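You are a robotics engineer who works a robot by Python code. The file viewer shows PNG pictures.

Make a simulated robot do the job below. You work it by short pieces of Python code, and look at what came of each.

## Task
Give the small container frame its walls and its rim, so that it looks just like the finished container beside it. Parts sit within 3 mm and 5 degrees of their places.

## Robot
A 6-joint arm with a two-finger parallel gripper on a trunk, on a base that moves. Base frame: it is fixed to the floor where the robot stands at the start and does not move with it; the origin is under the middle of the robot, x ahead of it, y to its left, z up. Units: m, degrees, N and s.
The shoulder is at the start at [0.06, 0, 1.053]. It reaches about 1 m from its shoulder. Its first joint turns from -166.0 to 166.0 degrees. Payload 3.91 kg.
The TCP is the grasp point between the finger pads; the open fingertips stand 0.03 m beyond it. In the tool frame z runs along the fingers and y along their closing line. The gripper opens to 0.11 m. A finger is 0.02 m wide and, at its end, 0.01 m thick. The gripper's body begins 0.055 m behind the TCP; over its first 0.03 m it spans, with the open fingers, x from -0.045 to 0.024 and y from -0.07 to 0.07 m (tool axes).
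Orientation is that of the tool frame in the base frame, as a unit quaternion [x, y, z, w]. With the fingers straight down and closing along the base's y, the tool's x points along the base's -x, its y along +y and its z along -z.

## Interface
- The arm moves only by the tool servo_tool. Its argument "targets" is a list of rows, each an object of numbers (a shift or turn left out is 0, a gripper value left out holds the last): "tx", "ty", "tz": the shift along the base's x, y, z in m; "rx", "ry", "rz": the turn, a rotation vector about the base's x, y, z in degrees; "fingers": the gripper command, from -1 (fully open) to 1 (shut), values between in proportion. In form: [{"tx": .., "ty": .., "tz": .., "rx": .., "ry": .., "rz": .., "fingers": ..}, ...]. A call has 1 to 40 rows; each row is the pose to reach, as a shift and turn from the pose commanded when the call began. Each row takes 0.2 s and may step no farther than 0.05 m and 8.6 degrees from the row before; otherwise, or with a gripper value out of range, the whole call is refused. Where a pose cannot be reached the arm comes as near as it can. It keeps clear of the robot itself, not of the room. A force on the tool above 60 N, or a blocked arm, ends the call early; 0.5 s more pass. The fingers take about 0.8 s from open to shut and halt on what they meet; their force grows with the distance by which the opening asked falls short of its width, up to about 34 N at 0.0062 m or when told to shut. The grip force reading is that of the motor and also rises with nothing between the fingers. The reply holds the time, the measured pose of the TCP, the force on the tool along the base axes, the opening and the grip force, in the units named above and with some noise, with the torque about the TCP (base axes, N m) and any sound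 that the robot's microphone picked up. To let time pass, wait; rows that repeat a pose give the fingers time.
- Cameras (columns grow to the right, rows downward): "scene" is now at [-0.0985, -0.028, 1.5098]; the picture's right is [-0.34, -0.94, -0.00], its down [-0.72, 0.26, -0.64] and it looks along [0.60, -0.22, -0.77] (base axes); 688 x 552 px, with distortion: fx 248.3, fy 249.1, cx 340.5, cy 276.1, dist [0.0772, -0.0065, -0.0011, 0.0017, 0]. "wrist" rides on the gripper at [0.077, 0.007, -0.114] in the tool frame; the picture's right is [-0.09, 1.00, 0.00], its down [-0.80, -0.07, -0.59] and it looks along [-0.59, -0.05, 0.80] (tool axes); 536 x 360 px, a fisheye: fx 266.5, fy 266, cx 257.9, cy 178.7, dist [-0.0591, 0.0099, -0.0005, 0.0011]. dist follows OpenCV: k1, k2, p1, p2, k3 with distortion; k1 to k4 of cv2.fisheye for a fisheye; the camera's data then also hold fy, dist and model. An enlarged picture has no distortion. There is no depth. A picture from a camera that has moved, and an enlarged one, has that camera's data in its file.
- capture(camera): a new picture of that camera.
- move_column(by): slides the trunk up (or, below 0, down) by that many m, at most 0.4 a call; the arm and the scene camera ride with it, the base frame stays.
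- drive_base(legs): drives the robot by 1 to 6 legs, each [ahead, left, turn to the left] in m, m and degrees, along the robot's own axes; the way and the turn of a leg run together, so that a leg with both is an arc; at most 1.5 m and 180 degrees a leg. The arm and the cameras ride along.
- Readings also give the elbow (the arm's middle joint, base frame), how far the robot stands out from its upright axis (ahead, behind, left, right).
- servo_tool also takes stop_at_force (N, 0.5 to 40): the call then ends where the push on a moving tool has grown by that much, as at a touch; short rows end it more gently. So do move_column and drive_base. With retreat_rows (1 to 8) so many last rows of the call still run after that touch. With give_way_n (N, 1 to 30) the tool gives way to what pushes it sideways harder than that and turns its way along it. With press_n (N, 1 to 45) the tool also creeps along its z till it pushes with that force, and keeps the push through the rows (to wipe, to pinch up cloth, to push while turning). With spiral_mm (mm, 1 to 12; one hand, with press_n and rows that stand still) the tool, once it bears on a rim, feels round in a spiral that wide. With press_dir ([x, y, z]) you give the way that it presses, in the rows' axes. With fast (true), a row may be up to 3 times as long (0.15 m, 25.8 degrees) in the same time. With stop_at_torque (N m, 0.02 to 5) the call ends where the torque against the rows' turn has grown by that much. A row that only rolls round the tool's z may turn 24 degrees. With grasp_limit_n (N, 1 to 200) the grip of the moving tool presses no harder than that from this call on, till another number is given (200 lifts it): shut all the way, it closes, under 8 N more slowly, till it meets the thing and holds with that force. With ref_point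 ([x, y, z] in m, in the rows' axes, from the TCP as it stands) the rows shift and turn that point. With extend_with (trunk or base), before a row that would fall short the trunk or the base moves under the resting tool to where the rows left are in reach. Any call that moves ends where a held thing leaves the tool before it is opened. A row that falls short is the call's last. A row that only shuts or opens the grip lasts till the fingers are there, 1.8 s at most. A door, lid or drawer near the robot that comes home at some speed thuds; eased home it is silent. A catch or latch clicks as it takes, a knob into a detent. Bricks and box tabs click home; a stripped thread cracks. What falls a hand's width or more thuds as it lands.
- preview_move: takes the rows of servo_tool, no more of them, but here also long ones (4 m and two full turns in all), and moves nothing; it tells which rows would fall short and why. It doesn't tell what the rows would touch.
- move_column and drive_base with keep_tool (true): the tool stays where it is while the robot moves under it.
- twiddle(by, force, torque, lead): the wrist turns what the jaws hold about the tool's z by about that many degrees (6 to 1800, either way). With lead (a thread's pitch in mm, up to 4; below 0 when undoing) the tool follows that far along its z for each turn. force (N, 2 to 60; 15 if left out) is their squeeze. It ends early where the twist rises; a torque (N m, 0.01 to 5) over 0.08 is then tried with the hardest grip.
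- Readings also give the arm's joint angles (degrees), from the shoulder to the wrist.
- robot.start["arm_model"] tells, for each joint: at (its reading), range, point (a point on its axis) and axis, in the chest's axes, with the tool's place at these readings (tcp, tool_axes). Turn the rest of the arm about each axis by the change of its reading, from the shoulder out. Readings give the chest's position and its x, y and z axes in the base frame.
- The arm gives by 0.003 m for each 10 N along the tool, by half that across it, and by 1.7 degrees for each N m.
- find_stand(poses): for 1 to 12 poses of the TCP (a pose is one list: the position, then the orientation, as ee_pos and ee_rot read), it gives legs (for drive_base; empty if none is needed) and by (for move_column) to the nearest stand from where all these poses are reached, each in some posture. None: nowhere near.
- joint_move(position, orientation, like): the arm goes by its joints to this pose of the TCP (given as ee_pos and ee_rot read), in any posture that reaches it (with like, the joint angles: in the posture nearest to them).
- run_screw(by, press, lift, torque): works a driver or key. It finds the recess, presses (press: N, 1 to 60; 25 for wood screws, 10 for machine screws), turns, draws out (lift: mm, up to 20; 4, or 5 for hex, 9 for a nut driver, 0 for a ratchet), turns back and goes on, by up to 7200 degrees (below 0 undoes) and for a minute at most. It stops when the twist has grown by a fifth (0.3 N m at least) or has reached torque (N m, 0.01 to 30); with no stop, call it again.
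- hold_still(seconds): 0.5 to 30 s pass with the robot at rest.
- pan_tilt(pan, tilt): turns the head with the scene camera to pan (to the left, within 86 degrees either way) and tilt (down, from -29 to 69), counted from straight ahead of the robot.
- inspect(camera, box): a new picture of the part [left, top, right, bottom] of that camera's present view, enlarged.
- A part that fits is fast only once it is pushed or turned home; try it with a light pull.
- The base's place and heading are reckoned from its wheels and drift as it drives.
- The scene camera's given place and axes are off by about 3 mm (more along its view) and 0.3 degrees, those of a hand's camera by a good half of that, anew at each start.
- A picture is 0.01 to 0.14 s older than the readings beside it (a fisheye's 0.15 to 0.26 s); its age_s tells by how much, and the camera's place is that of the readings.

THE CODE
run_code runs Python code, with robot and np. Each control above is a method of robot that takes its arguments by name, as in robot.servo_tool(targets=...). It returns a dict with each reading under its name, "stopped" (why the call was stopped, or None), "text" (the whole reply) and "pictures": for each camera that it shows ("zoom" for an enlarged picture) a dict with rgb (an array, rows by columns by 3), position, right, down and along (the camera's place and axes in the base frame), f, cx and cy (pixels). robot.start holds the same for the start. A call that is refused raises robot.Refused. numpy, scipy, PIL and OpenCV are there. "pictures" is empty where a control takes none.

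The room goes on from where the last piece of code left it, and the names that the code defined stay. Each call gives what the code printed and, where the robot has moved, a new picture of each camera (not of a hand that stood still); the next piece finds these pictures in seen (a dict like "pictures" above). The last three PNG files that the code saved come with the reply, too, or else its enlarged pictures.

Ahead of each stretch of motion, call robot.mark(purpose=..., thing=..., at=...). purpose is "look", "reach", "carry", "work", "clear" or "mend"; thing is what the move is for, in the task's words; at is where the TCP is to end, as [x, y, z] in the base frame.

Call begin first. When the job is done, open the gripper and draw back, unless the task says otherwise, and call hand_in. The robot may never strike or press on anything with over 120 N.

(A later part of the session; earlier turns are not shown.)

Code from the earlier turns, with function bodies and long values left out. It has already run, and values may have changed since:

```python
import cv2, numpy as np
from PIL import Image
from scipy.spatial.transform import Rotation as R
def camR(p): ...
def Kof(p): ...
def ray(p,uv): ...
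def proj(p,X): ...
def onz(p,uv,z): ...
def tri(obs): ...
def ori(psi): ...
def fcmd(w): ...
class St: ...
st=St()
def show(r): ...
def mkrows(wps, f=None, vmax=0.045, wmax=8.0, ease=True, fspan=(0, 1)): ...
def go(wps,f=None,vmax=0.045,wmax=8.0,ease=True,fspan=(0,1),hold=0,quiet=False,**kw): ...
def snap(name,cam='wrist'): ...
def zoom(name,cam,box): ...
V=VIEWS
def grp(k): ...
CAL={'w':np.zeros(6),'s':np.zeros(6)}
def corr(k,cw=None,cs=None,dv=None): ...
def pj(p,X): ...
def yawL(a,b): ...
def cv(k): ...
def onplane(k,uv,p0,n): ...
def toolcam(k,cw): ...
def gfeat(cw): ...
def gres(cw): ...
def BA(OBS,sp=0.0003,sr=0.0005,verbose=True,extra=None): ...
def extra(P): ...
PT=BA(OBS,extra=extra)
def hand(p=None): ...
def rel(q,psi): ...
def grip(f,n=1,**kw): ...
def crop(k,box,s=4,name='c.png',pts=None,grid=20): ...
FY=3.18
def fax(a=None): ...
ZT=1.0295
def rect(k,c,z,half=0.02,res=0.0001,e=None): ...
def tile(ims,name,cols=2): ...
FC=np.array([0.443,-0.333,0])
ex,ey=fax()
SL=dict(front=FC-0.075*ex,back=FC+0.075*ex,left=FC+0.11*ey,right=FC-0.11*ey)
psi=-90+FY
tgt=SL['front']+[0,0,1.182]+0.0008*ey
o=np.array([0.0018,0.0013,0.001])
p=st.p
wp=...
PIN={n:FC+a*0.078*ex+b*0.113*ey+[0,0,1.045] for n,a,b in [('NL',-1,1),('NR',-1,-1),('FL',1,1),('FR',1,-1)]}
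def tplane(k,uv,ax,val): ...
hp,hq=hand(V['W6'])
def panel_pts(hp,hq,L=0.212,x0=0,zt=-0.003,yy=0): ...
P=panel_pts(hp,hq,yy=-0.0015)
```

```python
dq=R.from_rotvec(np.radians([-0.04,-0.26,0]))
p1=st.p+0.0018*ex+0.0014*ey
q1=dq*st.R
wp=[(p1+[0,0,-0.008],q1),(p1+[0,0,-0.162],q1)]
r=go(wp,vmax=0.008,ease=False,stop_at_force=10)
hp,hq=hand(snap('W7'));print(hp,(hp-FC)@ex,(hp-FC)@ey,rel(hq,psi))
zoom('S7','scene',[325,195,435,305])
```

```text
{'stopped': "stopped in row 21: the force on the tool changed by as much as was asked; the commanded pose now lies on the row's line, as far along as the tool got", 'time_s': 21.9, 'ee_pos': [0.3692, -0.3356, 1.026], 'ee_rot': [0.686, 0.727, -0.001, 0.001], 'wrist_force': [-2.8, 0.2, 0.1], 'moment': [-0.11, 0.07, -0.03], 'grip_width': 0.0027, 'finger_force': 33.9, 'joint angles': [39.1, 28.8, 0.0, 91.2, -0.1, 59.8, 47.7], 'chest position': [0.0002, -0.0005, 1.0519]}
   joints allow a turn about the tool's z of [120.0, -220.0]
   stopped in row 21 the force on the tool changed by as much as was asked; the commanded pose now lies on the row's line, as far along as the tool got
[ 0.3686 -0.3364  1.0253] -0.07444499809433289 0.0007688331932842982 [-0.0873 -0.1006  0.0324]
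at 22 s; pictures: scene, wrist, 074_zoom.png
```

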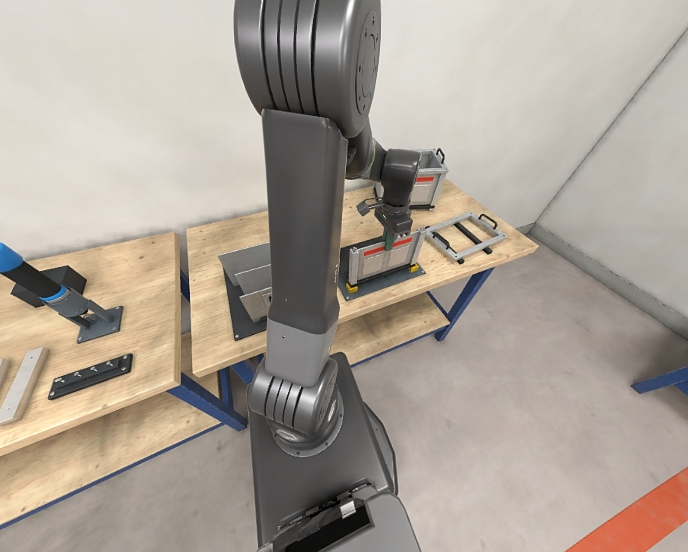

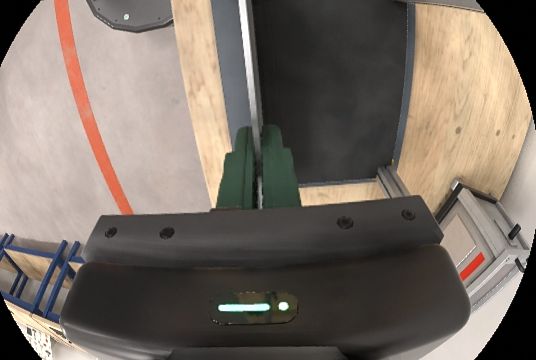

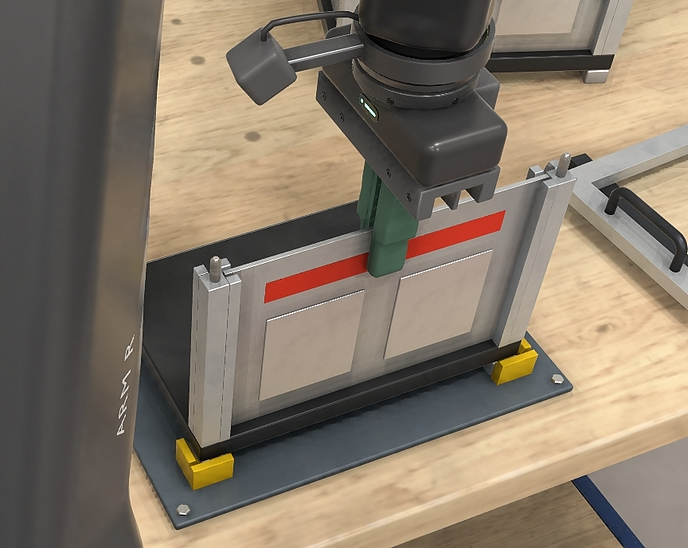

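```python
tile([crop('W2rack',(60,60,200,150),4,None),crop('W2rack',(290,170,490,260),3,None),crop('W1p34',(10,110,130,290),3,None),crop('S3r',(300,240,400,300),5,None),crop('W1p12',(105,360,245,480),4,None),crop('W3e',(320,300,520,400),3,None)],'t.png',2)
```

```text
at 22 s; pictures: t.png
```

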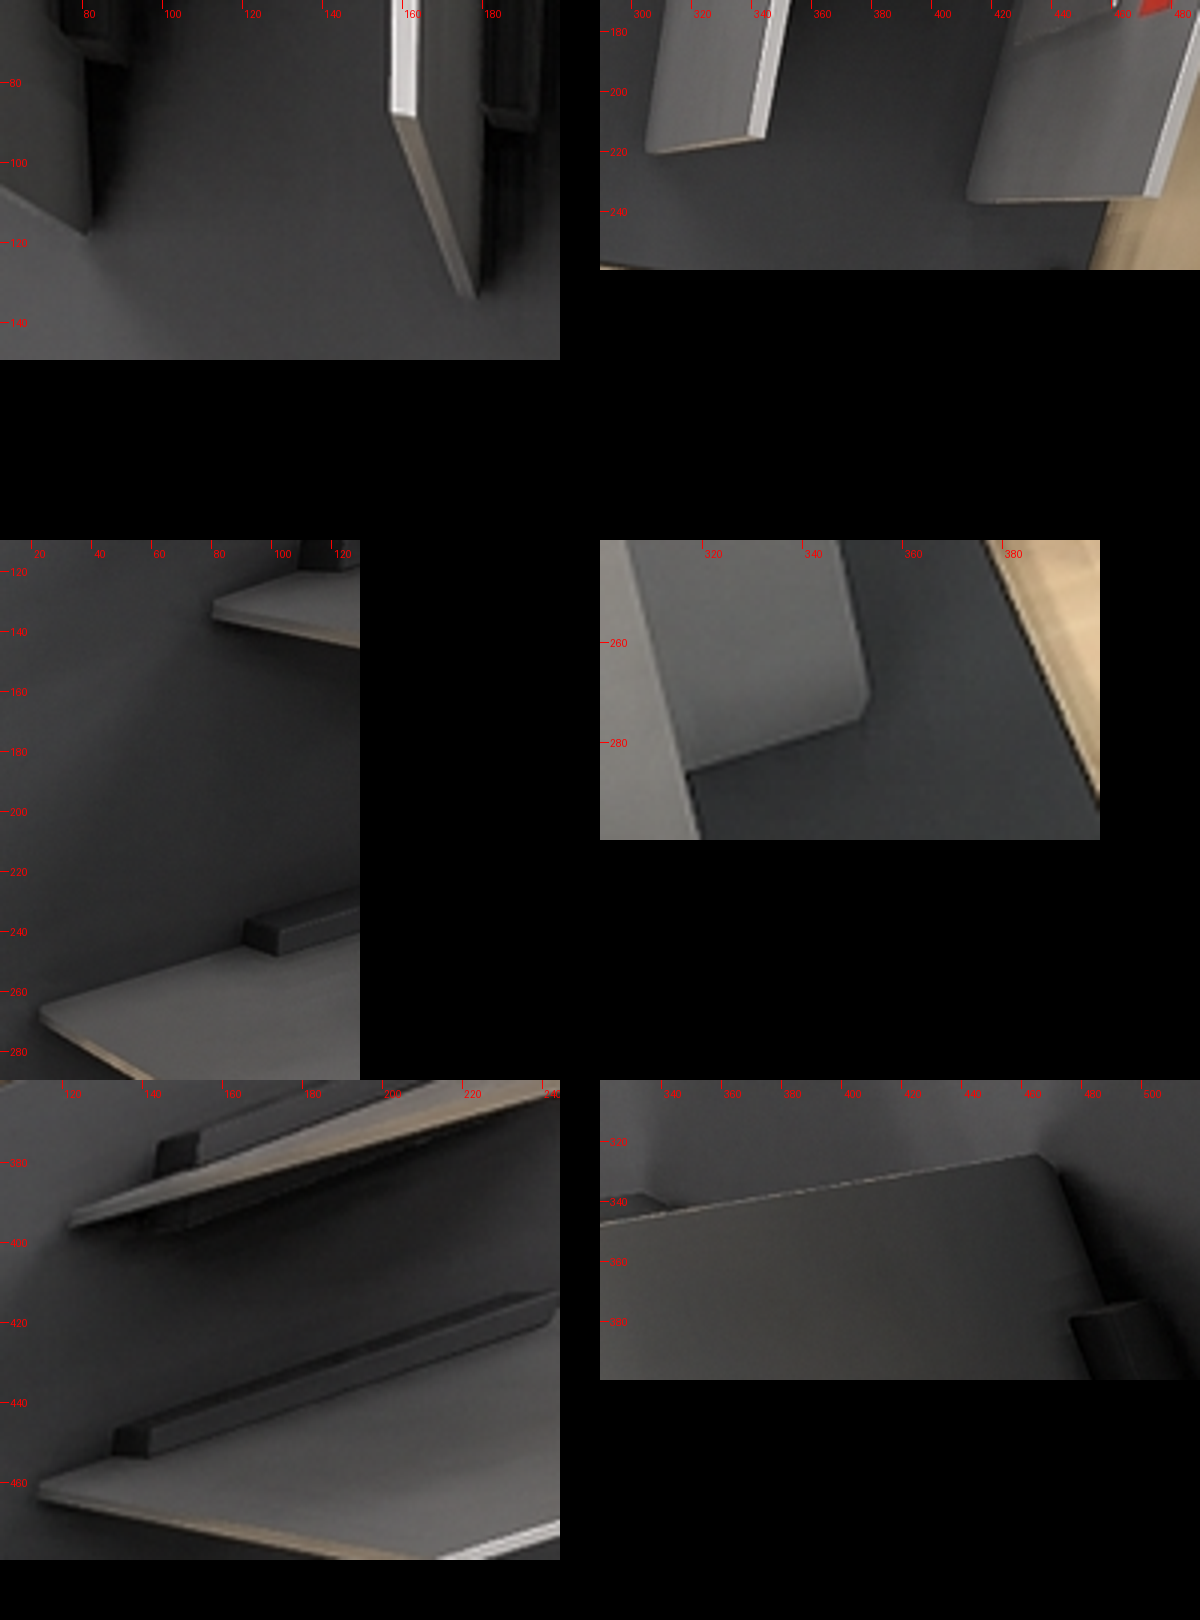

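```python
zb=0.865
B={1:onz(cv('W2rack'),(81,118),zb)-0.0015*ex,2:onz(cv('W2rack'),(176,134),zb),3:onz(cv('W2rack'),(305,220),zb)+0.0015*ex,4:onz(cv('W2rack'),(412,236),zb)+0.0015*ex}
for i in B: print(i,B[i],'foot minus top',(B[i]-PT[f'p{i}R'])@ex,(B[i]-PT[f'p{i}R'])@ey)
print(onz(cv('W1p12'),(122,395),zb),onz(cv('W1p12'),(114,463),zb),onz(cv('W1p34'),(23,269),zb))
```

```text
1 [ 0.3467 -0.048   0.865 ] foot minus top 0.0073069857610852254 3.7617705327707246e-05
2 [ 0.411  -0.0447  0.865 ] foot minus top -0.008655767344474272 -0.0005191562348398543
3 [ 0.5089 -0.0741  0.865 ] foot minus top -0.0054715064566408156 -0.00048583892495591833
4 [ 0.5887 -0.0694  0.865 ] foot minus top 0.004803255614821073 -0.00020577363389777254
[ 0.3474 -0.0492  0.865 ] [ 0.4122 -0.045   0.865 ] [ 0.5099 -0.0743  0.865 ]
at 22 s; pictures: none, as the robot has not moved
```

```python
def goseq(segs,**kw):
    # segs: list of (wps,f,dict) joined into one call where they fit
    p0,R0_,f0=st.p.copy(),st.R,st.f; rows=[]
    for wps,f,o in segs:
        rr=mkrows(wps,f,**o)
        for w in rr:
            p=st.p+np.array([w['tx'],w['ty'],w['tz']]);q=R.from_rotvec(np.radians([w['rx'],w['ry'],w['rz']]))*st.R
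            d=p-p0;rv=np.degrees((q*R0_.inv()).as_rotvec())
            n=dict(tx=d[0],ty=d[1],tz=d[2],rx=rv[0],ry=rv[1],rz=rv[2])
            if 'fingers' in w: n['fingers']=w['fingers']
            rows.append({a:float(b) for a,b in n.items()})
        st.p=np.array(wps[-1][0],float);st.R=wps[-1][1]
        if f is not None: st.f=f
    pe,Re,fe=st.p,st.R,st.f; st.p,st.R,st.f=p0,R0_,f0
    pv=robot.preview_move(targets=rows)['text']
    if 'every row is in reach' not in pv: raise Exception(pv)
    r=robot.servo_tool(targets=rows,**kw);st.last=r;st.p,st.R,st.f=pe,Re,fe;show(r);return r
def sync(name):
    hp,hq=hand(snap(name)); print('hand',hp,'vs cmd',(hp-st.p)*1e3,np.degrees((hq*st.R.inv()).as_rotvec())); st.p=hp; st.R=hq; return hp,hq
st.p=hp-0.0004*ex*(-1); st.R=ori(psi)*R.identity()
st.R=R.from_rotvec(np.radians([-0.04,-0.05,0]))*ori(psi)
robot.mark(purpose='clear',thing='striped long wall',at=[st.p[0],st.p[1],1.09])
r=grip(fcmd(0.03))
c3=(PT['p3L']+PT['p3R'])/2-0.005*ex; tgt=np.array([c3[0],c3[1],0.997]);q=ori(-86.75)
robot.mark(purpose='reach',thing='second long wall',at=tgt.tolist())
p=st.p
r=goseq([([([p[0],p[1],1.075],q),([p[0]+0.015,p[1]+0.04,1.105],q),([tgt[0]-0.01,tgt[1]-0.04,1.095],q),([tgt[0],tgt[1],1.06],q)],None,dict(vmax=0.045)),([(tgt,q)],None,dict(vmax=0.03))])
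hp,hq=sync('W8')
zoom('W8a','wrist',[150,0,370,100])
```

```text
{'stopped': None, 'time_s': 23.3, 'ee_pos': [0.3695, -0.3347, 1.0255], 'ee_rot': [0.686, 0.727, -0.001, 0.0], 'wrist_force': [0.6, -0.2, 0.3], 'moment': [-0.01, 0.01, 0.02], 'grip_width': 0.0301, 'finger_force': 0.0, 'joint angles': [38.9, 28.8, 0.0, 91.3, 0.0, 59.9, 47.9], 'chest position': [0.0004, -0.0004, 1.052]}
   mean force [-0.39, 0.0, -0.03]
   joints allow a turn about the tool's z of [120.0, -220.0]
{'stopped': None, 'time_s': 27.5, 'ee_pos': [0.5039, 0.0351, 0.9955], 'ee_rot': [0.686, 0.727, -0.001, 0.001], 'wrist_force': [-0.5, 0.6, -0.8], 'moment': [-0.01, 0.05, 0.0], 'grip_width': 0.0301, 'finger_force': 0.1, 'joint angles': [-13.0, 30.4, 0.0, 94.8, -0.1, 54.8, 99.8], 'chest position': [0.0011, 0.0008, 1.0525]}
   joints allow a turn about the tool's z of [70.0, -270.0]
hand [0.5054 0.0354 0.9953] vs cmd [ 2.2084  2.9783 -1.7237] [-0.1333 -0.0773  0.063 ]
at 28 s; pictures: scene, wrist, 080_zoom.png
```

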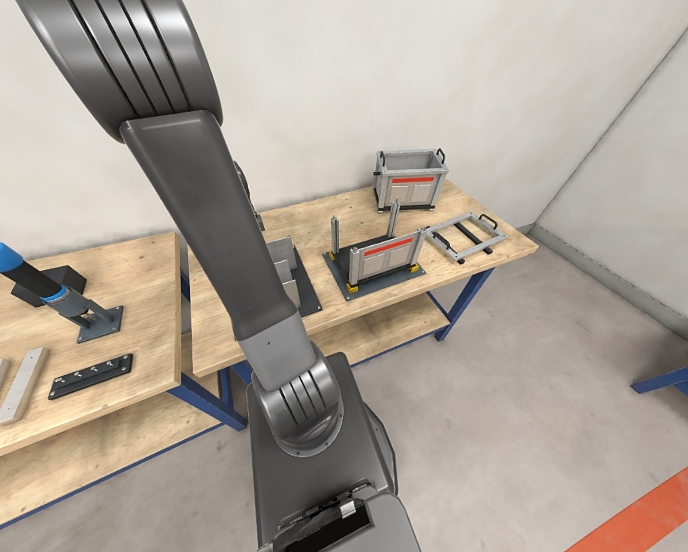

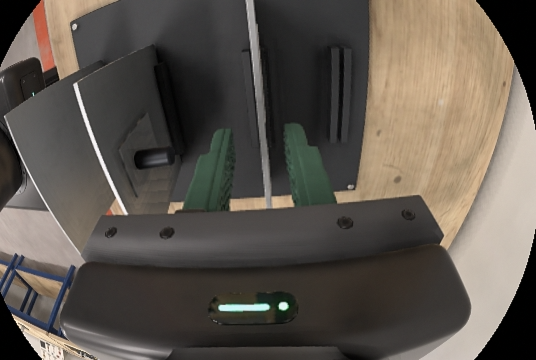

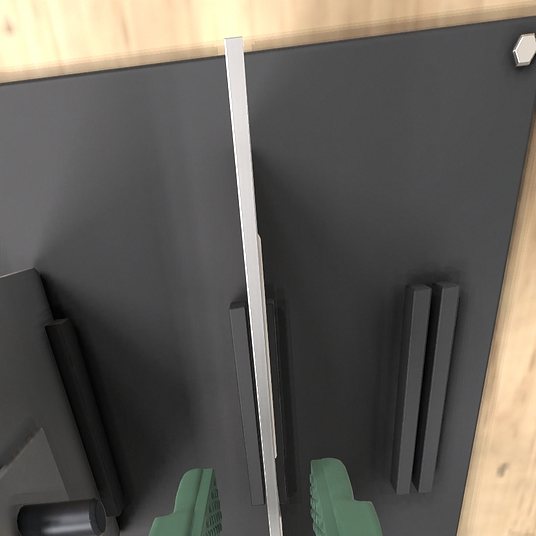

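```python
d=tgt-st.p+[0.0003,0.0002,-0.0005]
r=robot.servo_tool(targets=[dict(tx=d[0],ty=d[1],tz=d[2],fingers=fcmd(0.02)),dict(tx=d[0],ty=d[1],tz=d[2],fingers=1.0)]);st.f=1.;st.p=st.p+d;st.last=r;show(r)
hp,hq=hand(snap('W9'));print(hp,rel(hq,-86.75))
zoom('W9a','wrist',[150,0,370,100])
```

```text
{'stopped': None, 'time_s': 28.4, 'ee_pos': [0.5021, 0.0341, 0.9966], 'ee_rot': [0.686, 0.727, -0.001, 0.001], 'wrist_force': [0.7, -0.4, 0.2], 'moment': [0.03, -0.01, 0.03], 'grip_width': 0.0026, 'finger_force': 33.4, 'joint angles': [-12.7, 30.0, 0.0, 95.1, -0.1, 54.9, 99.5], 'chest position': [0.0011, 0.0008, 1.0525]}
   joints allow a turn about the tool's z of [70.0, -270.0]
[0.5015 0.0324 0.9979] [-0.0477  0.1194 -0.0396]
at 28 s; pictures: scene, wrist, 084_zoom.png
```

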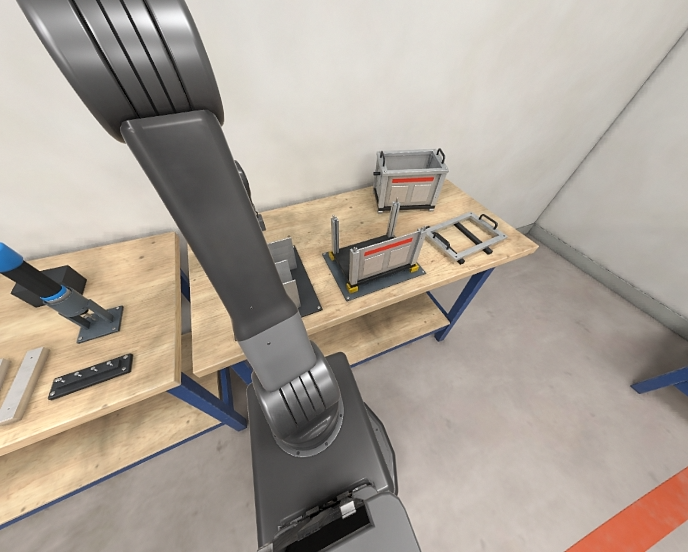

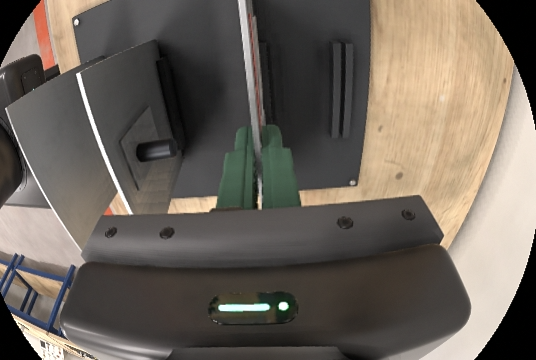

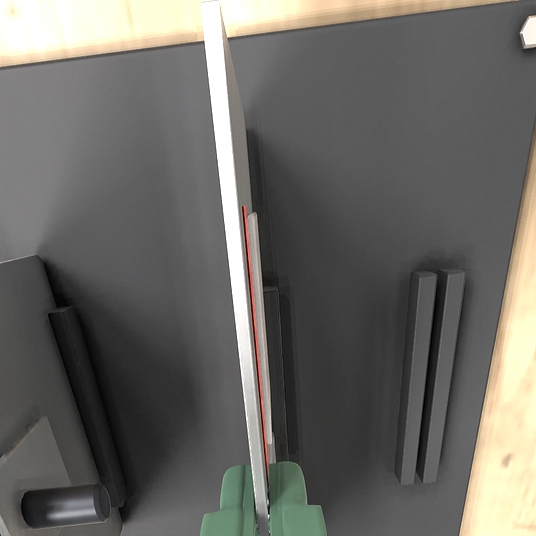

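```python
st.p=np.array([0.5028,0.0330,0.9968]);st.R=ori(-86.75)
tgt=SL['back']+[0,0,1.178]+0.0008*ey
o=np.array([-0.001,-0.0013,0.001]);p=st.p;q=ori(psi)
wp=[([p[0],p[1],1.16],q),([0.507,-0.03,1.21],q),([0.517,-0.29,1.215],q),(tgt-o+[0,0,0.025],q),(tgt-o,q)]
robot.mark(purpose='carry',thing='second long wall',at=(SL['back']+[0,0,1.026]).tolist())
r=goseq([(wp,None,dict(vmax=0.04))])
hp,hq=hand(snap('W10'));print(hp,hp-tgt,rel(hq,psi));snap('S10','scene')
zoom('W10a','wrist',[150,0,370,100]);zoom('W10b','wrist',[205,0,315,22]);zoom('S10a','scene',[320,190,410,260])
```

```text
{'stopped': None, 'time_s': 32.8, 'ee_pos': [0.518, -0.3272, 1.1764], 'ee_rot': [0.686, 0.727, -0.001, -0.001], 'wrist_force': [-1.1, -0.2, -2.0], 'moment': [0.01, -0.03, -0.01], 'grip_width': 0.0027, 'finger_force': 34.1, 'joint angles': [28.8, 34.0, 0.0, 56.8, -0.1, 89.2, 57.9], 'chest position': [0.0014, -0.0013, 1.0518]}
   joints allow a turn about the tool's z of [110.0, -230.0]
[ 0.5184 -0.3275  1.1755] [ 0.0006  0.0006 -0.0025] [0.0619 0.0481 0.1029]
at 33 s; pictures: scene, wrist, 090_zoom.png, 091_zoom.png, 092_zoom.png
```

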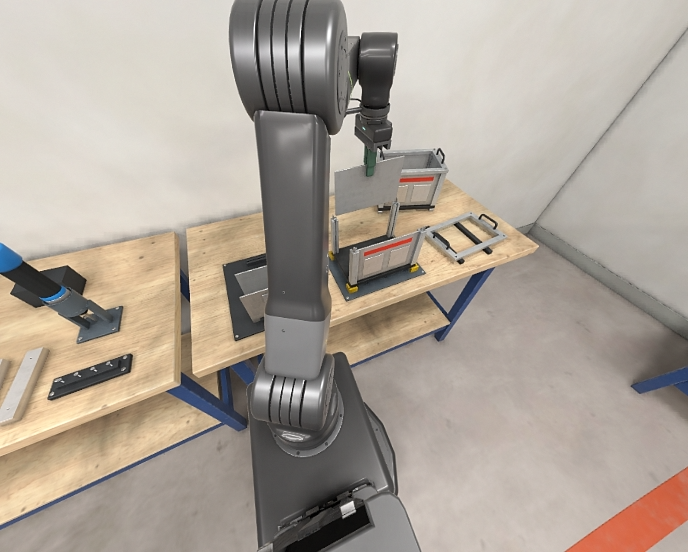

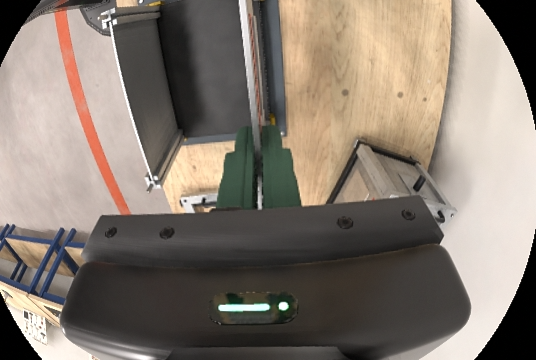

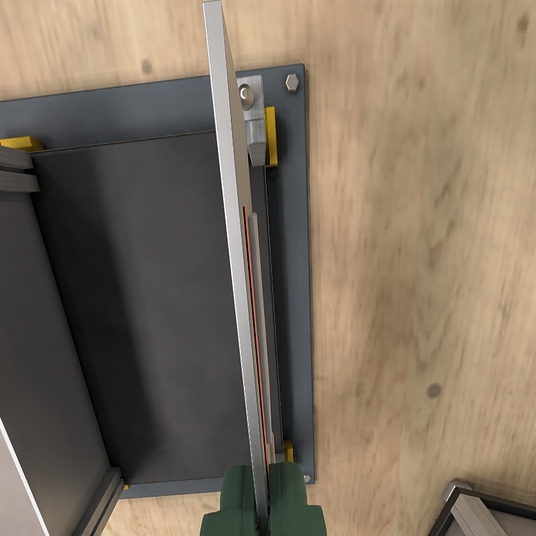

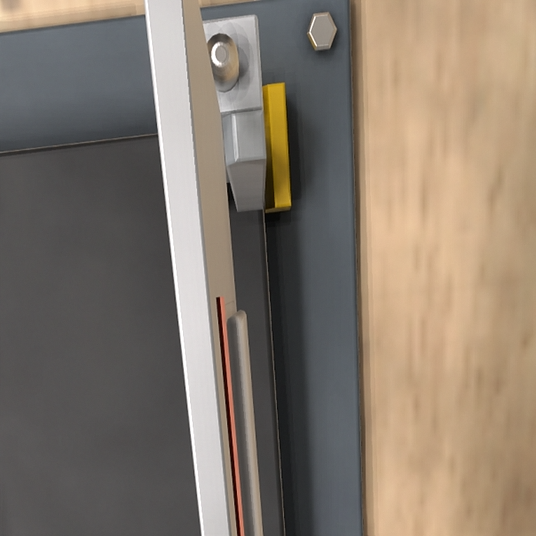

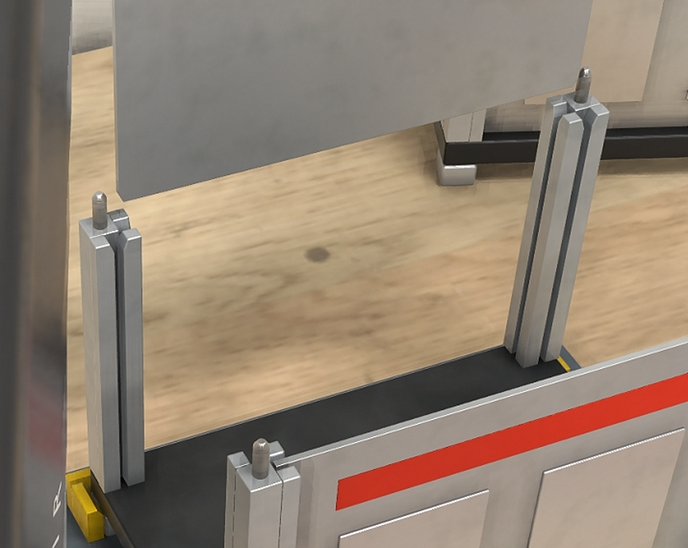

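```python
h=1.176
print('pin',tplane('W10b',(221,55),2,h-1.045),'expect 0.113,0.003')
print('outer corner',tplane('W10b',(257,15),2,h-ZT),'expect 0.120,0.010')
print('lip corner',tplane('W10b',(265,158),2,h-ZT),'expect 0.100,0.010')
print('wall end',tplane('W10a',(211,1),2,-0.0035),'edges',[tplane('W10b',uv,2,-0.0035) for uv in [(145,0),(181,0),(201,535),(226,535)]],tplane('W10b',(229,230),2,0.1365))
PIN={n:FC+a*0.078*ex+b*0.113*ey+[0,0,1.045] for n,a,b in [('NL',-1,1),('NR',-1,-1),('FL',1,1),('FR',1,-1)]}
zoom('W10c','wrist',[130,150,185,205])
tile([rect('W10b',PIN['FL'],ZT),rect('W10c',PIN['NR'],ZT)],'t.png',2)
```

```text
pin [0.1137 0.0026 0.131 ] expect 0.113,0.003
outer corner [0.1205 0.0094 0.1465] expect 0.120,0.010
lip corner [0.1009 0.0093 0.1465] expect 0.100,0.010
wall end [ 0.106   0.0004 -0.0035] edges [array([ 0.0987, -0.0009, -0.0035]), array([ 0.0984,  0.0018, -0.0035]), array([ 0.0611, -0.001 , -0.0035]), array([ 0.0609,  0.0015, -0.0035])] [0.0903 0.0015 0.1365]
at 33 s; pictures: t.png
```

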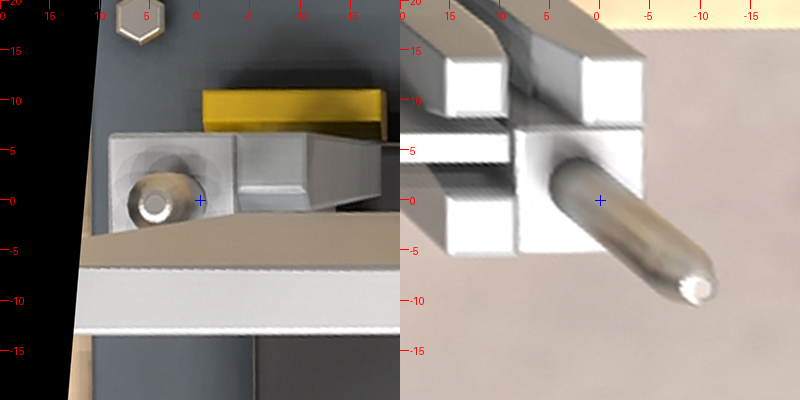

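```python
p1=st.p-0.0006*ex+0.0006*ey;q1=st.R
r=go([(p1+[0,0,-0.006],q1),(p1+[0,0,-0.156],q1)],vmax=0.008,ease=False,stop_at_force=10)
hp,hq=hand(snap('W11'));print(hp,(hp-FC)@ex,(hp-FC)@ey,rel(hq,psi))
zoom('S11','scene',[325,195,435,305])
```

```text
{'stopped': None, 'time_s': 39.2, 'ee_pos': [0.5178, -0.3267, 1.0248], 'ee_rot': [0.686, 0.727, -0.001, -0.001], 'wrist_force': [-0.5, -0.7, 5.5], 'moment': [-0.09, 0.04, -0.02], 'grip_width': 0.0027, 'finger_force': 34.6, 'joint angles': [28.8, 40.7, 0.0, 71.4, -0.1, 68.0, 57.9], 'chest position': [0.0011, -0.0011, 1.0521]}
   joints allow a turn about the tool's z of [110.0, -230.0]
[ 0.5169 -0.3256  1.0261] 0.07421811568617306 0.0032637533176641787 [-0.0175  0.0667  0.0543]
at 39 s; pictures: scene, wrist, 097_zoom.png
```

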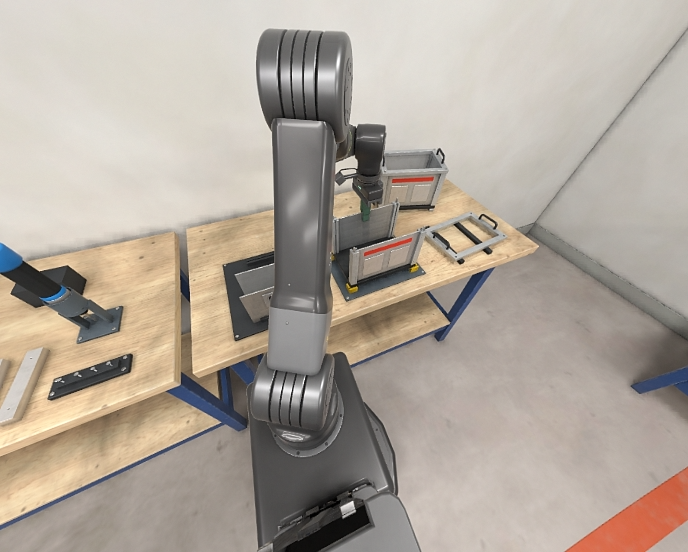

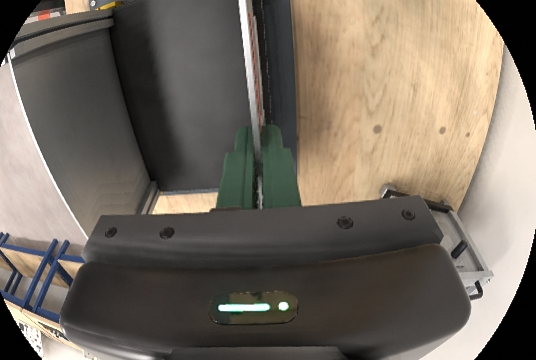

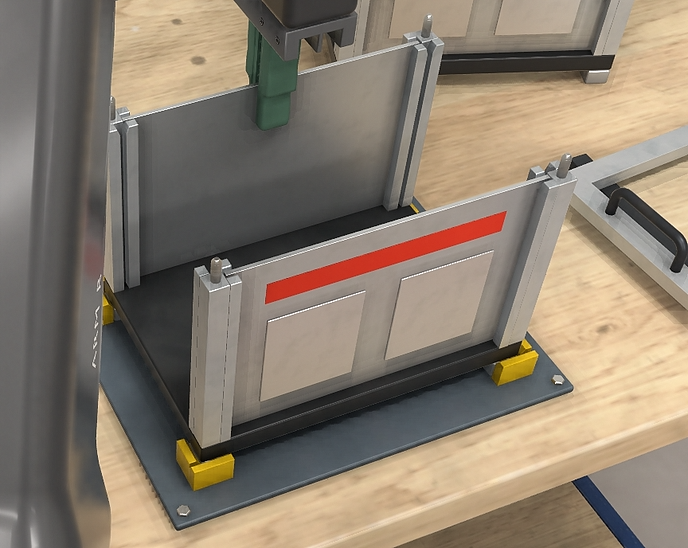

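```python
n=ex
print('p1 plate',[onplane('Z2',uv,PT['p1L']-0.002*n,n) for uv in [(312,326),(361,309),(329,367)]],'centre y',(PT['p1L']+PT['p1R'])[1]/2)
n2=np.array([np.cos(np.radians(3.2))*np.cos(np.radians(3.5)),np.sin(np.radians(3.2)),-np.sin(np.radians(3.5))])
print('p2 plate',[onplane('W3d',uv,PT['p2L']+0.004*n,n2) for uv in [(240,205),(308,338),(344,141)]],'centre y',(PT['p2L']+PT['p2R'])[1]/2)
st.p=np.array([0.5177,-0.3265,1.023]);st.R=ori(psi)
robot.mark(purpose='clear',thing='second long wall',at=[st.p[0],st.p[1],1.09])
r=grip(fcmd(0.04))
c2=(PT['p2L']+PT['p2R'])/2-0.008*ex+0.036*ey; tgt=np.array([c2[0],c2[1],0.997]);q=ori(-86.8)
robot.mark(purpose='reach',thing='first short wall',at=tgt.tolist())
p=st.p;t=tgt-[0.0005,0.0015,-0.0005]
r=goseq([([([p[0],p[1],1.075],q),([p[0]-0.01,p[1]+0.04,1.105],q),([t[0]+0.008,t[1]-0.04,1.095],q),([t[0],t[1],1.06],q)],None,dict(vmax=0.045)),([(t,q)],None,dict(vmax=0.03))])
hp,hq=hand(snap('W12'));print(tgt,hp,rel(hq,-86.8))
zoom('W12a','wrist',[150,0,370,200])
```

```text
p1 plate [array([0.3322, 0.0423, 0.981 ]), array([0.3343, 0.0041, 0.9827]), array([0.3322, 0.0425, 0.9241])] centre y 0.02264548096919128
p2 plate [array([0.4176, 0.0471, 0.9844]), array([0.4198, 0.0086, 0.9849]), array([0.4138, 0.0469, 0.9221])] centre y 0.027314414573098147
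{'stopped': None, 'time_s': 40.9, 'ee_pos': [0.5183, -0.3269, 1.0247], 'ee_rot': [0.687, 0.727, -0.002, -0.001], 'wrist_force': [0.0, 0.1, -1.0], 'moment': [-0.02, -0.01, 0.0], 'grip_width': 0.0401, 'finger_force': 0.1, 'joint angles': [28.8, 40.7, 0.0, 71.2, -0.1, 68.2, 58.0], 'chest position': [0.0013, -0.0013, 1.0519]}
   mean force [-0.13, 0.52, -0.42]
   joints allow a turn about the tool's z of [110.0, -230.0]
{'stopped': None, 'time_s': 45.1, 'ee_pos': [0.4033, 0.059, 0.9965], 'ee_rot': [0.687, 0.727, 0.001, -0.001], 'wrist_force': [0.3, -1.3, 0.3], 'moment': [0.03, -0.05, 0.01], 'grip_width': 0.0401, 'finger_force': 0.1, 'joint angles': [-20.5, 20.2, 0.0, 110.5, 0.0, 49.2, 107.2], 'chest position': [0.0003, 0.0002, 1.0536]}
   joints allow a turn about the tool's z of [60.0, -280.0]
[0.4056 0.0628 0.997 ] [0.4032 0.0598 0.9968] [ 0.0292 -0.0959 -0.0517]
at 45 s; pictures: scene, wrist, 103_zoom.png
```

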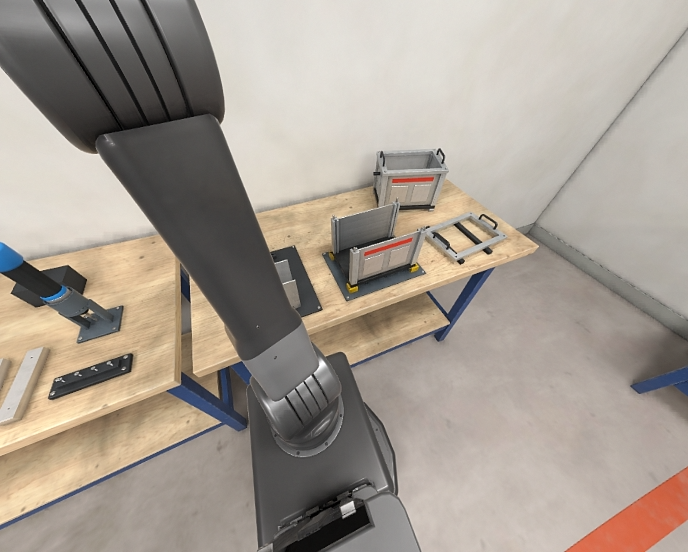

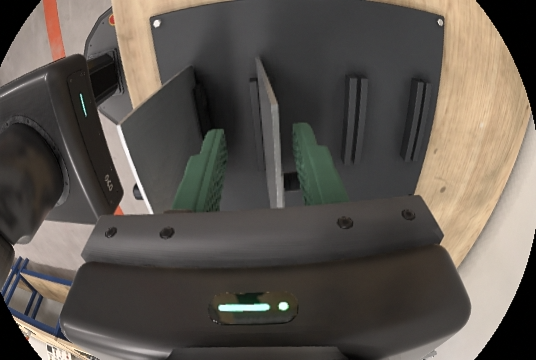

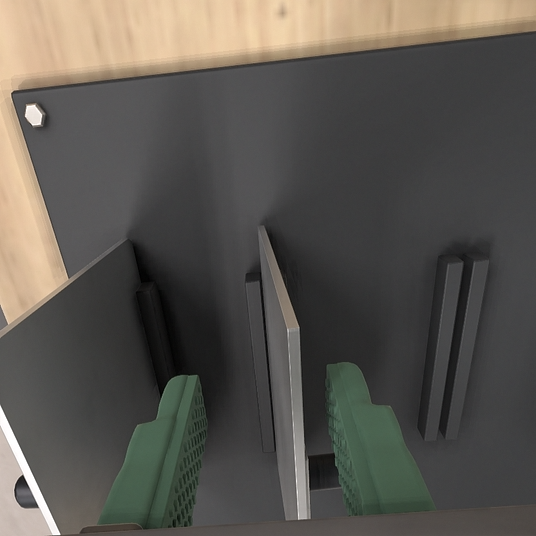

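```python
foot=tplane('W12a',(261,226),2,0.9967-0.8645);top=tplane('W12a',(293,329),2,-0.0035);print(foot,top)
d=(top[0]-0.035)*ey+foot[1]*ex;print(d)
assert np.linalg.norm(d)<0.006
r=robot.servo_tool(targets=[dict(tx=d[0],ty=d[1],fingers=fcmd(0.028)),dict(tx=d[0],ty=d[1],fingers=1.0)]);st.f=1.;st.last=r;show(r)
st.p=np.array([0.4033,0.0594,0.9967])+d
hp,hq=hand(snap('W13'));print(st.p,hp,rel(hq,-86.8))
zoom('W13a','wrist',[200,45,320,165])
```

```text
[0.0365 0.002  0.1322] [ 0.0368  0.0101 -0.0035]
[0.0019 0.0019 0.    ]
{'stopped': None, 'time_s': 45.8, 'ee_pos': [0.4061, 0.0613, 0.9961], 'ee_rot': [0.687, 0.727, 0.0, 0.0], 'wrist_force': [-0.8, 0.0, 1.0], 'moment': [0.0, 0.09, 0.03], 'grip_width': 0.0027, 'finger_force': 34.4, 'joint angles': [-20.7, 20.6, 0.0, 110.0, 0.0, 49.4, 107.4], 'chest position': [0.0001, 0.0002, 1.0536]}
   joints allow a turn about the tool's z of [60.0, -280.0]
[0.4052 0.0613 0.9967] [0.4066 0.0604 0.996 ] [ 0.0127 -0.05    0.0001]
at 46 s; pictures: scene, wrist, 107_zoom.png
```

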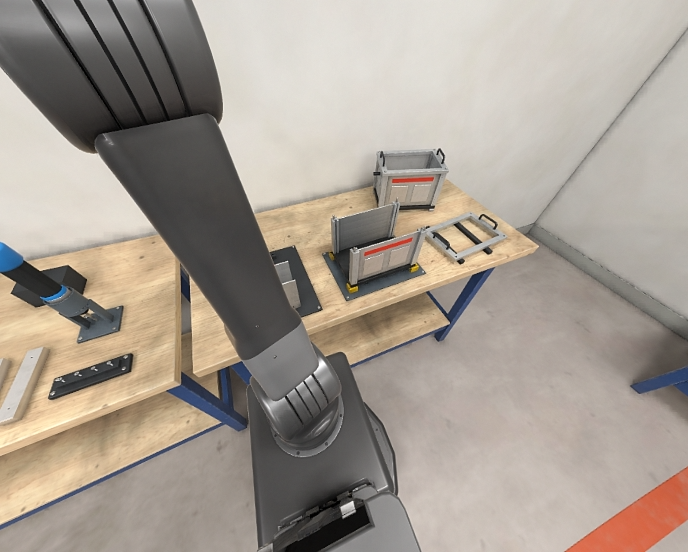

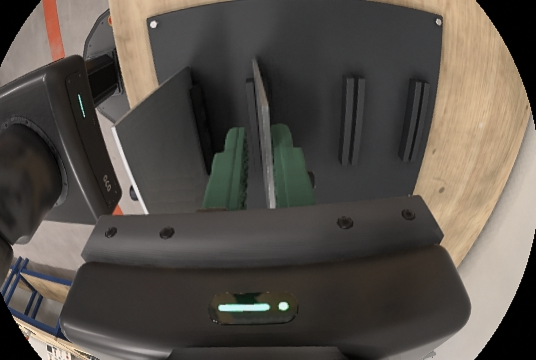

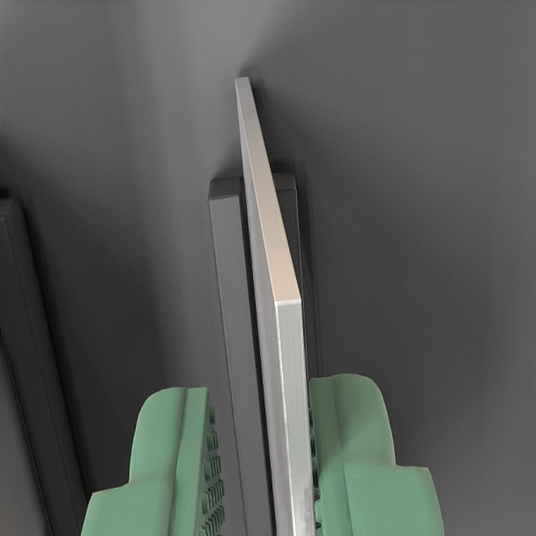

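```python
snap('W13b');zoom('W13c','wrist',[200,45,320,165])
st.p=np.array([0.4059,0.0609,0.9963]);st.R=ori(-86.8)
tgt=SL['left']+[0,0,1.178]+0.001*ey-0.036*ex
p=st.p;q=ori(FY);t=tgt+[0.0003,0,0]
wp=[([p[0],p[1],1.15],st.R),([0.405,0.02,1.20],ori(-72)),([0.402,-0.2,1.215],ori(FY-3)),(t+[0,0,0.025],q),(t,q)]
robot.mark(purpose='carry',thing='first short wall',at=(tgt*[1,1,0]+[0,0,1.025]).tolist())
r=goseq([(wp,None,dict(vmax=0.04))])
hp,hq=hand(snap('W14'));print(hp,hp-tgt,rel(hq,FY));snap('S14','scene')
zoom('W14a','wrist',[200,45,320,165]);zoom('W14b','wrist',[222,25,292,95])
```

```text
{'stopped': None, 'time_s': 50.5, 'ee_pos': [0.3998, -0.2233, 1.1755], 'ee_rot': [-0.025, 1.0, 0.001, 0.0], 'wrist_force': [-0.5, 0.0, -2.4], 'moment': [-0.01, 0.09, -0.01], 'grip_width': 0.0027, 'finger_force': 33.8, 'joint angles': [24.1, 13.5, 0.0, 84.8, 0.1, 81.9, -27.0], 'chest position': [0.0005, -0.0006, 1.0534]}
   joints allow a turn about the tool's z of [200.0, -140.0]
[ 0.4006 -0.2234  1.1774] [-0.0003  0.0008 -0.0006] [ 0.1744  0.1064 -0.2344]
at 51 s; pictures: scene, wrist, 110_zoom.png, 115_zoom.png, 116_zoom.png
```

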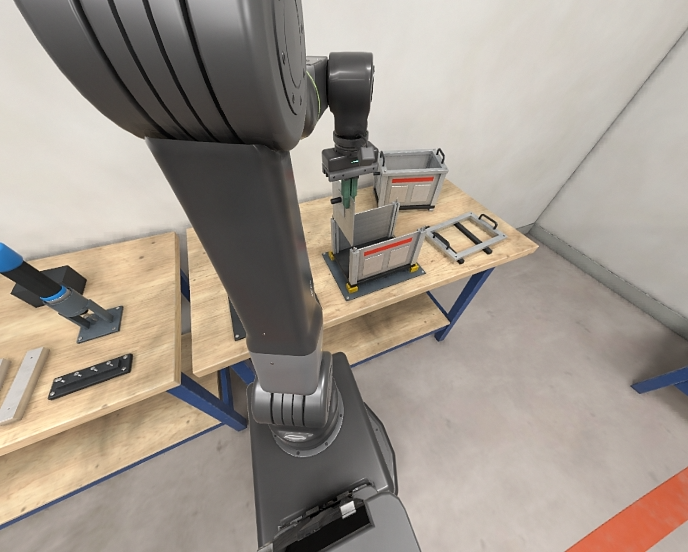

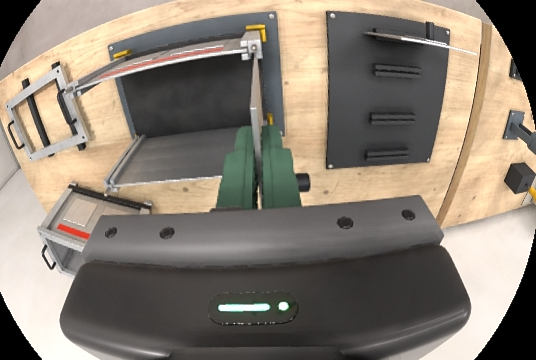

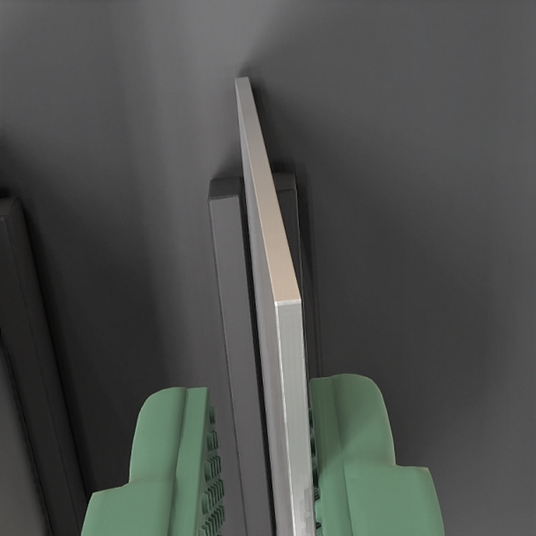

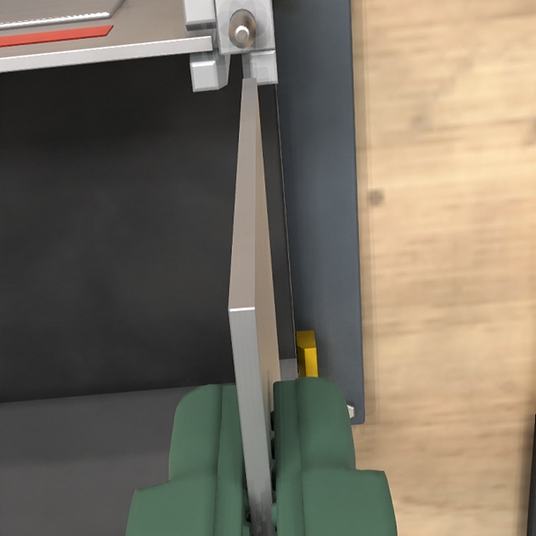

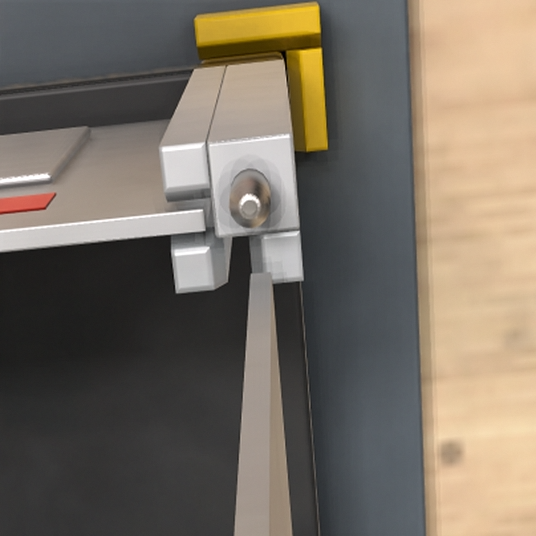

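```python
h=1.1765
print('wall foot',tplane('W14b',(261,274),2,0.1335),'top',tplane('W14a',(242,309),2,-0.0035))
print('pin',tplane('W14b',(249,205),2,h-1.045))
for nm,uv in [('outer',(290,134)),('core in',(298,230)),('core in2',(217,237)),('lip end',(303,281)),('lip in',(266,281)),('inner lip',(213,289)),('inner lip2',(176,292))]: print(nm,tplane('W14b',uv,2,h-ZT))
zoom('W14rim','wrist',[2,55,95,165]);zoom('S14a','scene',[322,195,382,265]);zoom('W14fin','wrist',[30,175,155,280])
```

```text
wall foot [0.0358 0.0003 0.1335] top [ 0.0361  0.0006 -0.0035]
pin [ 0.0452 -0.0006  0.1315]
outer [0.0519 0.0059 0.147 ]
core in [0.0391 0.0061 0.147 ]
core in2 [ 0.0392 -0.0063  0.147 ]
lip end [0.0319 0.0064 0.147 ]
lip in [0.0324 0.0006 0.147 ]
inner lip [ 0.032  -0.0077  0.147 ]
inner lip2 [ 0.0321 -0.0135  0.147 ]
at 51 s; pictures: 118_zoom.png, 119_zoom.png, 120_zoom.png
```

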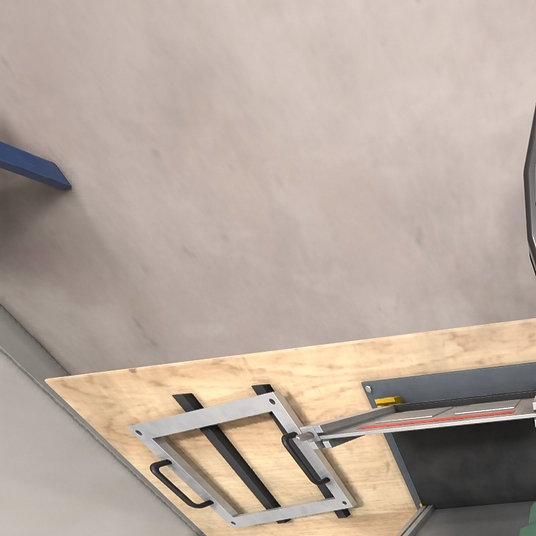

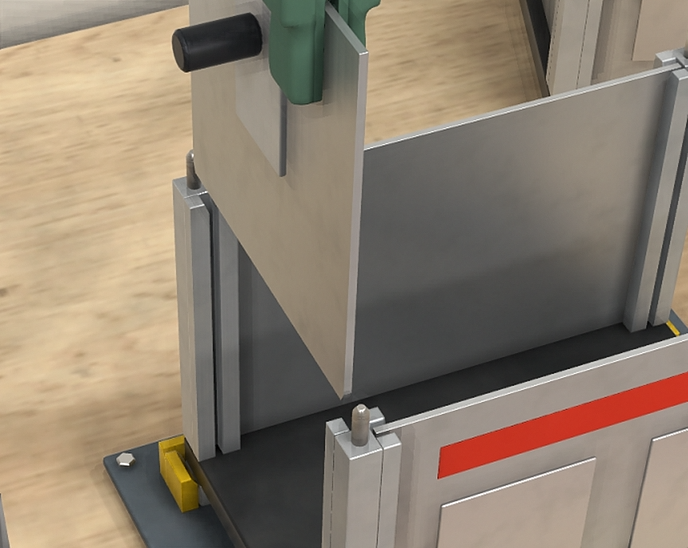

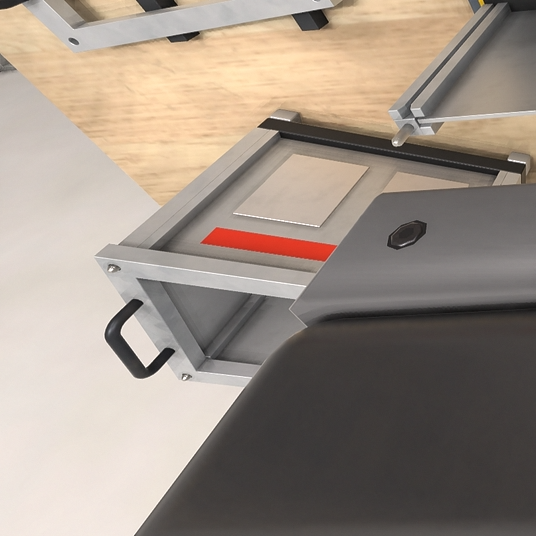

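```python
zoom('W14nr','wrist',[62,70,102,110]);zoom('W14fr','wrist',[95,165,135,205]);zoom('W14fl','wrist',[245,100,295,150])
```

```text
at 51 s; pictures: 121_zoom.png, 122_zoom.png, 123_zoom.png
```

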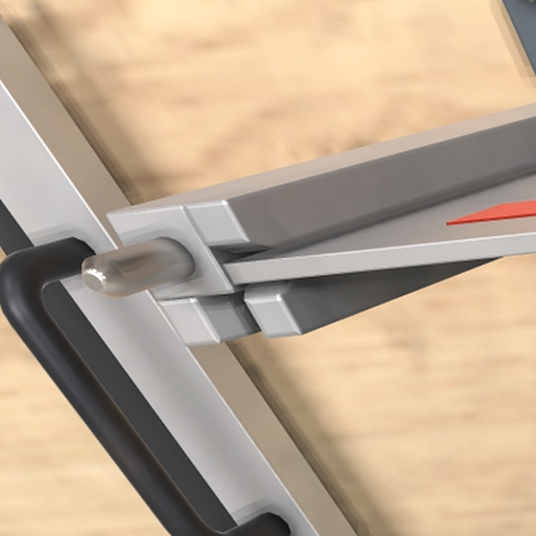

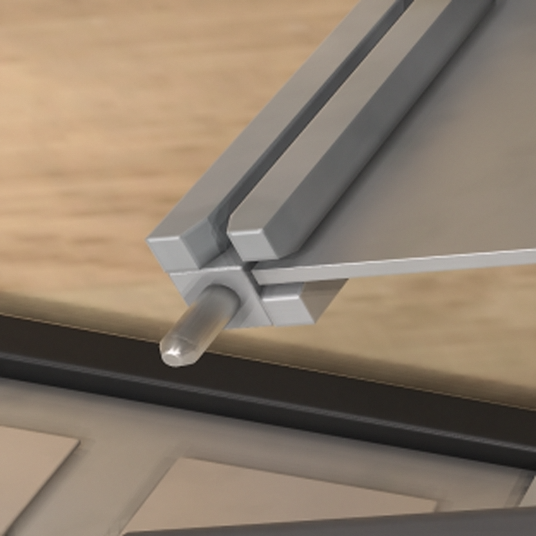

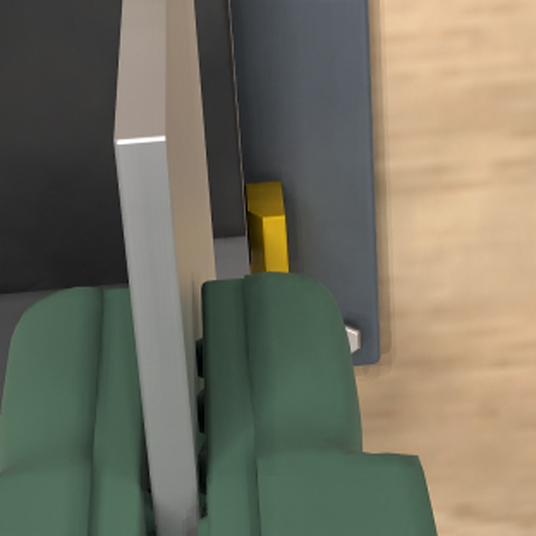

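```python
a=tplane('W14b',(249,205),2,h-1.045);b=tplane('W14nr',(93,278),2,h-1.045);c=tplane('W14fr',(173,354),2,h-1.045)
print(a,b,c,np.degrees(np.arctan2(a[0]-b[0],a[1]-b[1])),np.degrees(np.arctan2(c[1]-b[1],b[0]-c[0])))
print('FL post foot outer corner',tplane('W14fl',(246,236),2,h-0.8883),'NL foot outer',tplane('W14b',(284,58),2,h-0.8883))
```

```text
[ 0.0452 -0.0006  0.1315] [ 0.0435 -0.228   0.1315] [-0.1132 -0.2267  0.1315] 0.43228948610362283 0.4516820828640587
FL post foot outer corner [-0.0992  0.0064  0.2882] NL foot outer [0.0517 0.0055 0.2882]
at 51 s; pictures: none, as the robot has not moved
```

```python
p1=st.p-0.0021*ex-0.0035*ey;q1=R.from_euler('z',0.4,degrees=True)*st.R
r=go([(p1+[0,0,-0.003],q1),(p1+[0,0,-0.158],q1)],vmax=0.0065,ease=False,stop_at_force=10)
hp,hq=hand(snap('W15'));print(hp,(hp-FC)@ex,(hp-FC)@ey,rel(hq,FY))
zoom('S15','scene',[325,195,435,305]);zoom('W15a','wrist',[200,45,320,165])
```

```text
{'stopped': "stopped in row 25: the force on the tool changed by as much as was asked; the commanded pose now lies on the row's line, as far along as the tool got", 'time_s': 57.8, 'ee_pos': [0.4, -0.2266, 1.0238], 'ee_rot': [-0.029, 1.0, 0.0, 0.001], 'wrist_force': [0.8, -1.6, -0.9], 'moment': [-0.03, 0.08, -0.05], 'grip_width': 0.0027, 'finger_force': 33.3, 'joint angles': [24.5, 23.6, 0.0, 99.3, 0.0, 56.9, -27.8], 'chest position': [0.0007, -0.0009, 1.0533]}
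   joints allow a turn about the tool's z of [200.0, -140.0]
   stopped in row 25 the force on the tool changed by as much as was asked; the commanded pose now lies on the row's line, as far along as the tool got
[ 0.4005 -0.2279  1.0241] -0.03664305877530805 0.1073173261623813 [ 0.0586 -0.0831  0.1628]
at 58 s; pictures: scene, wrist, 126_zoom.png, 127_zoom.png
```

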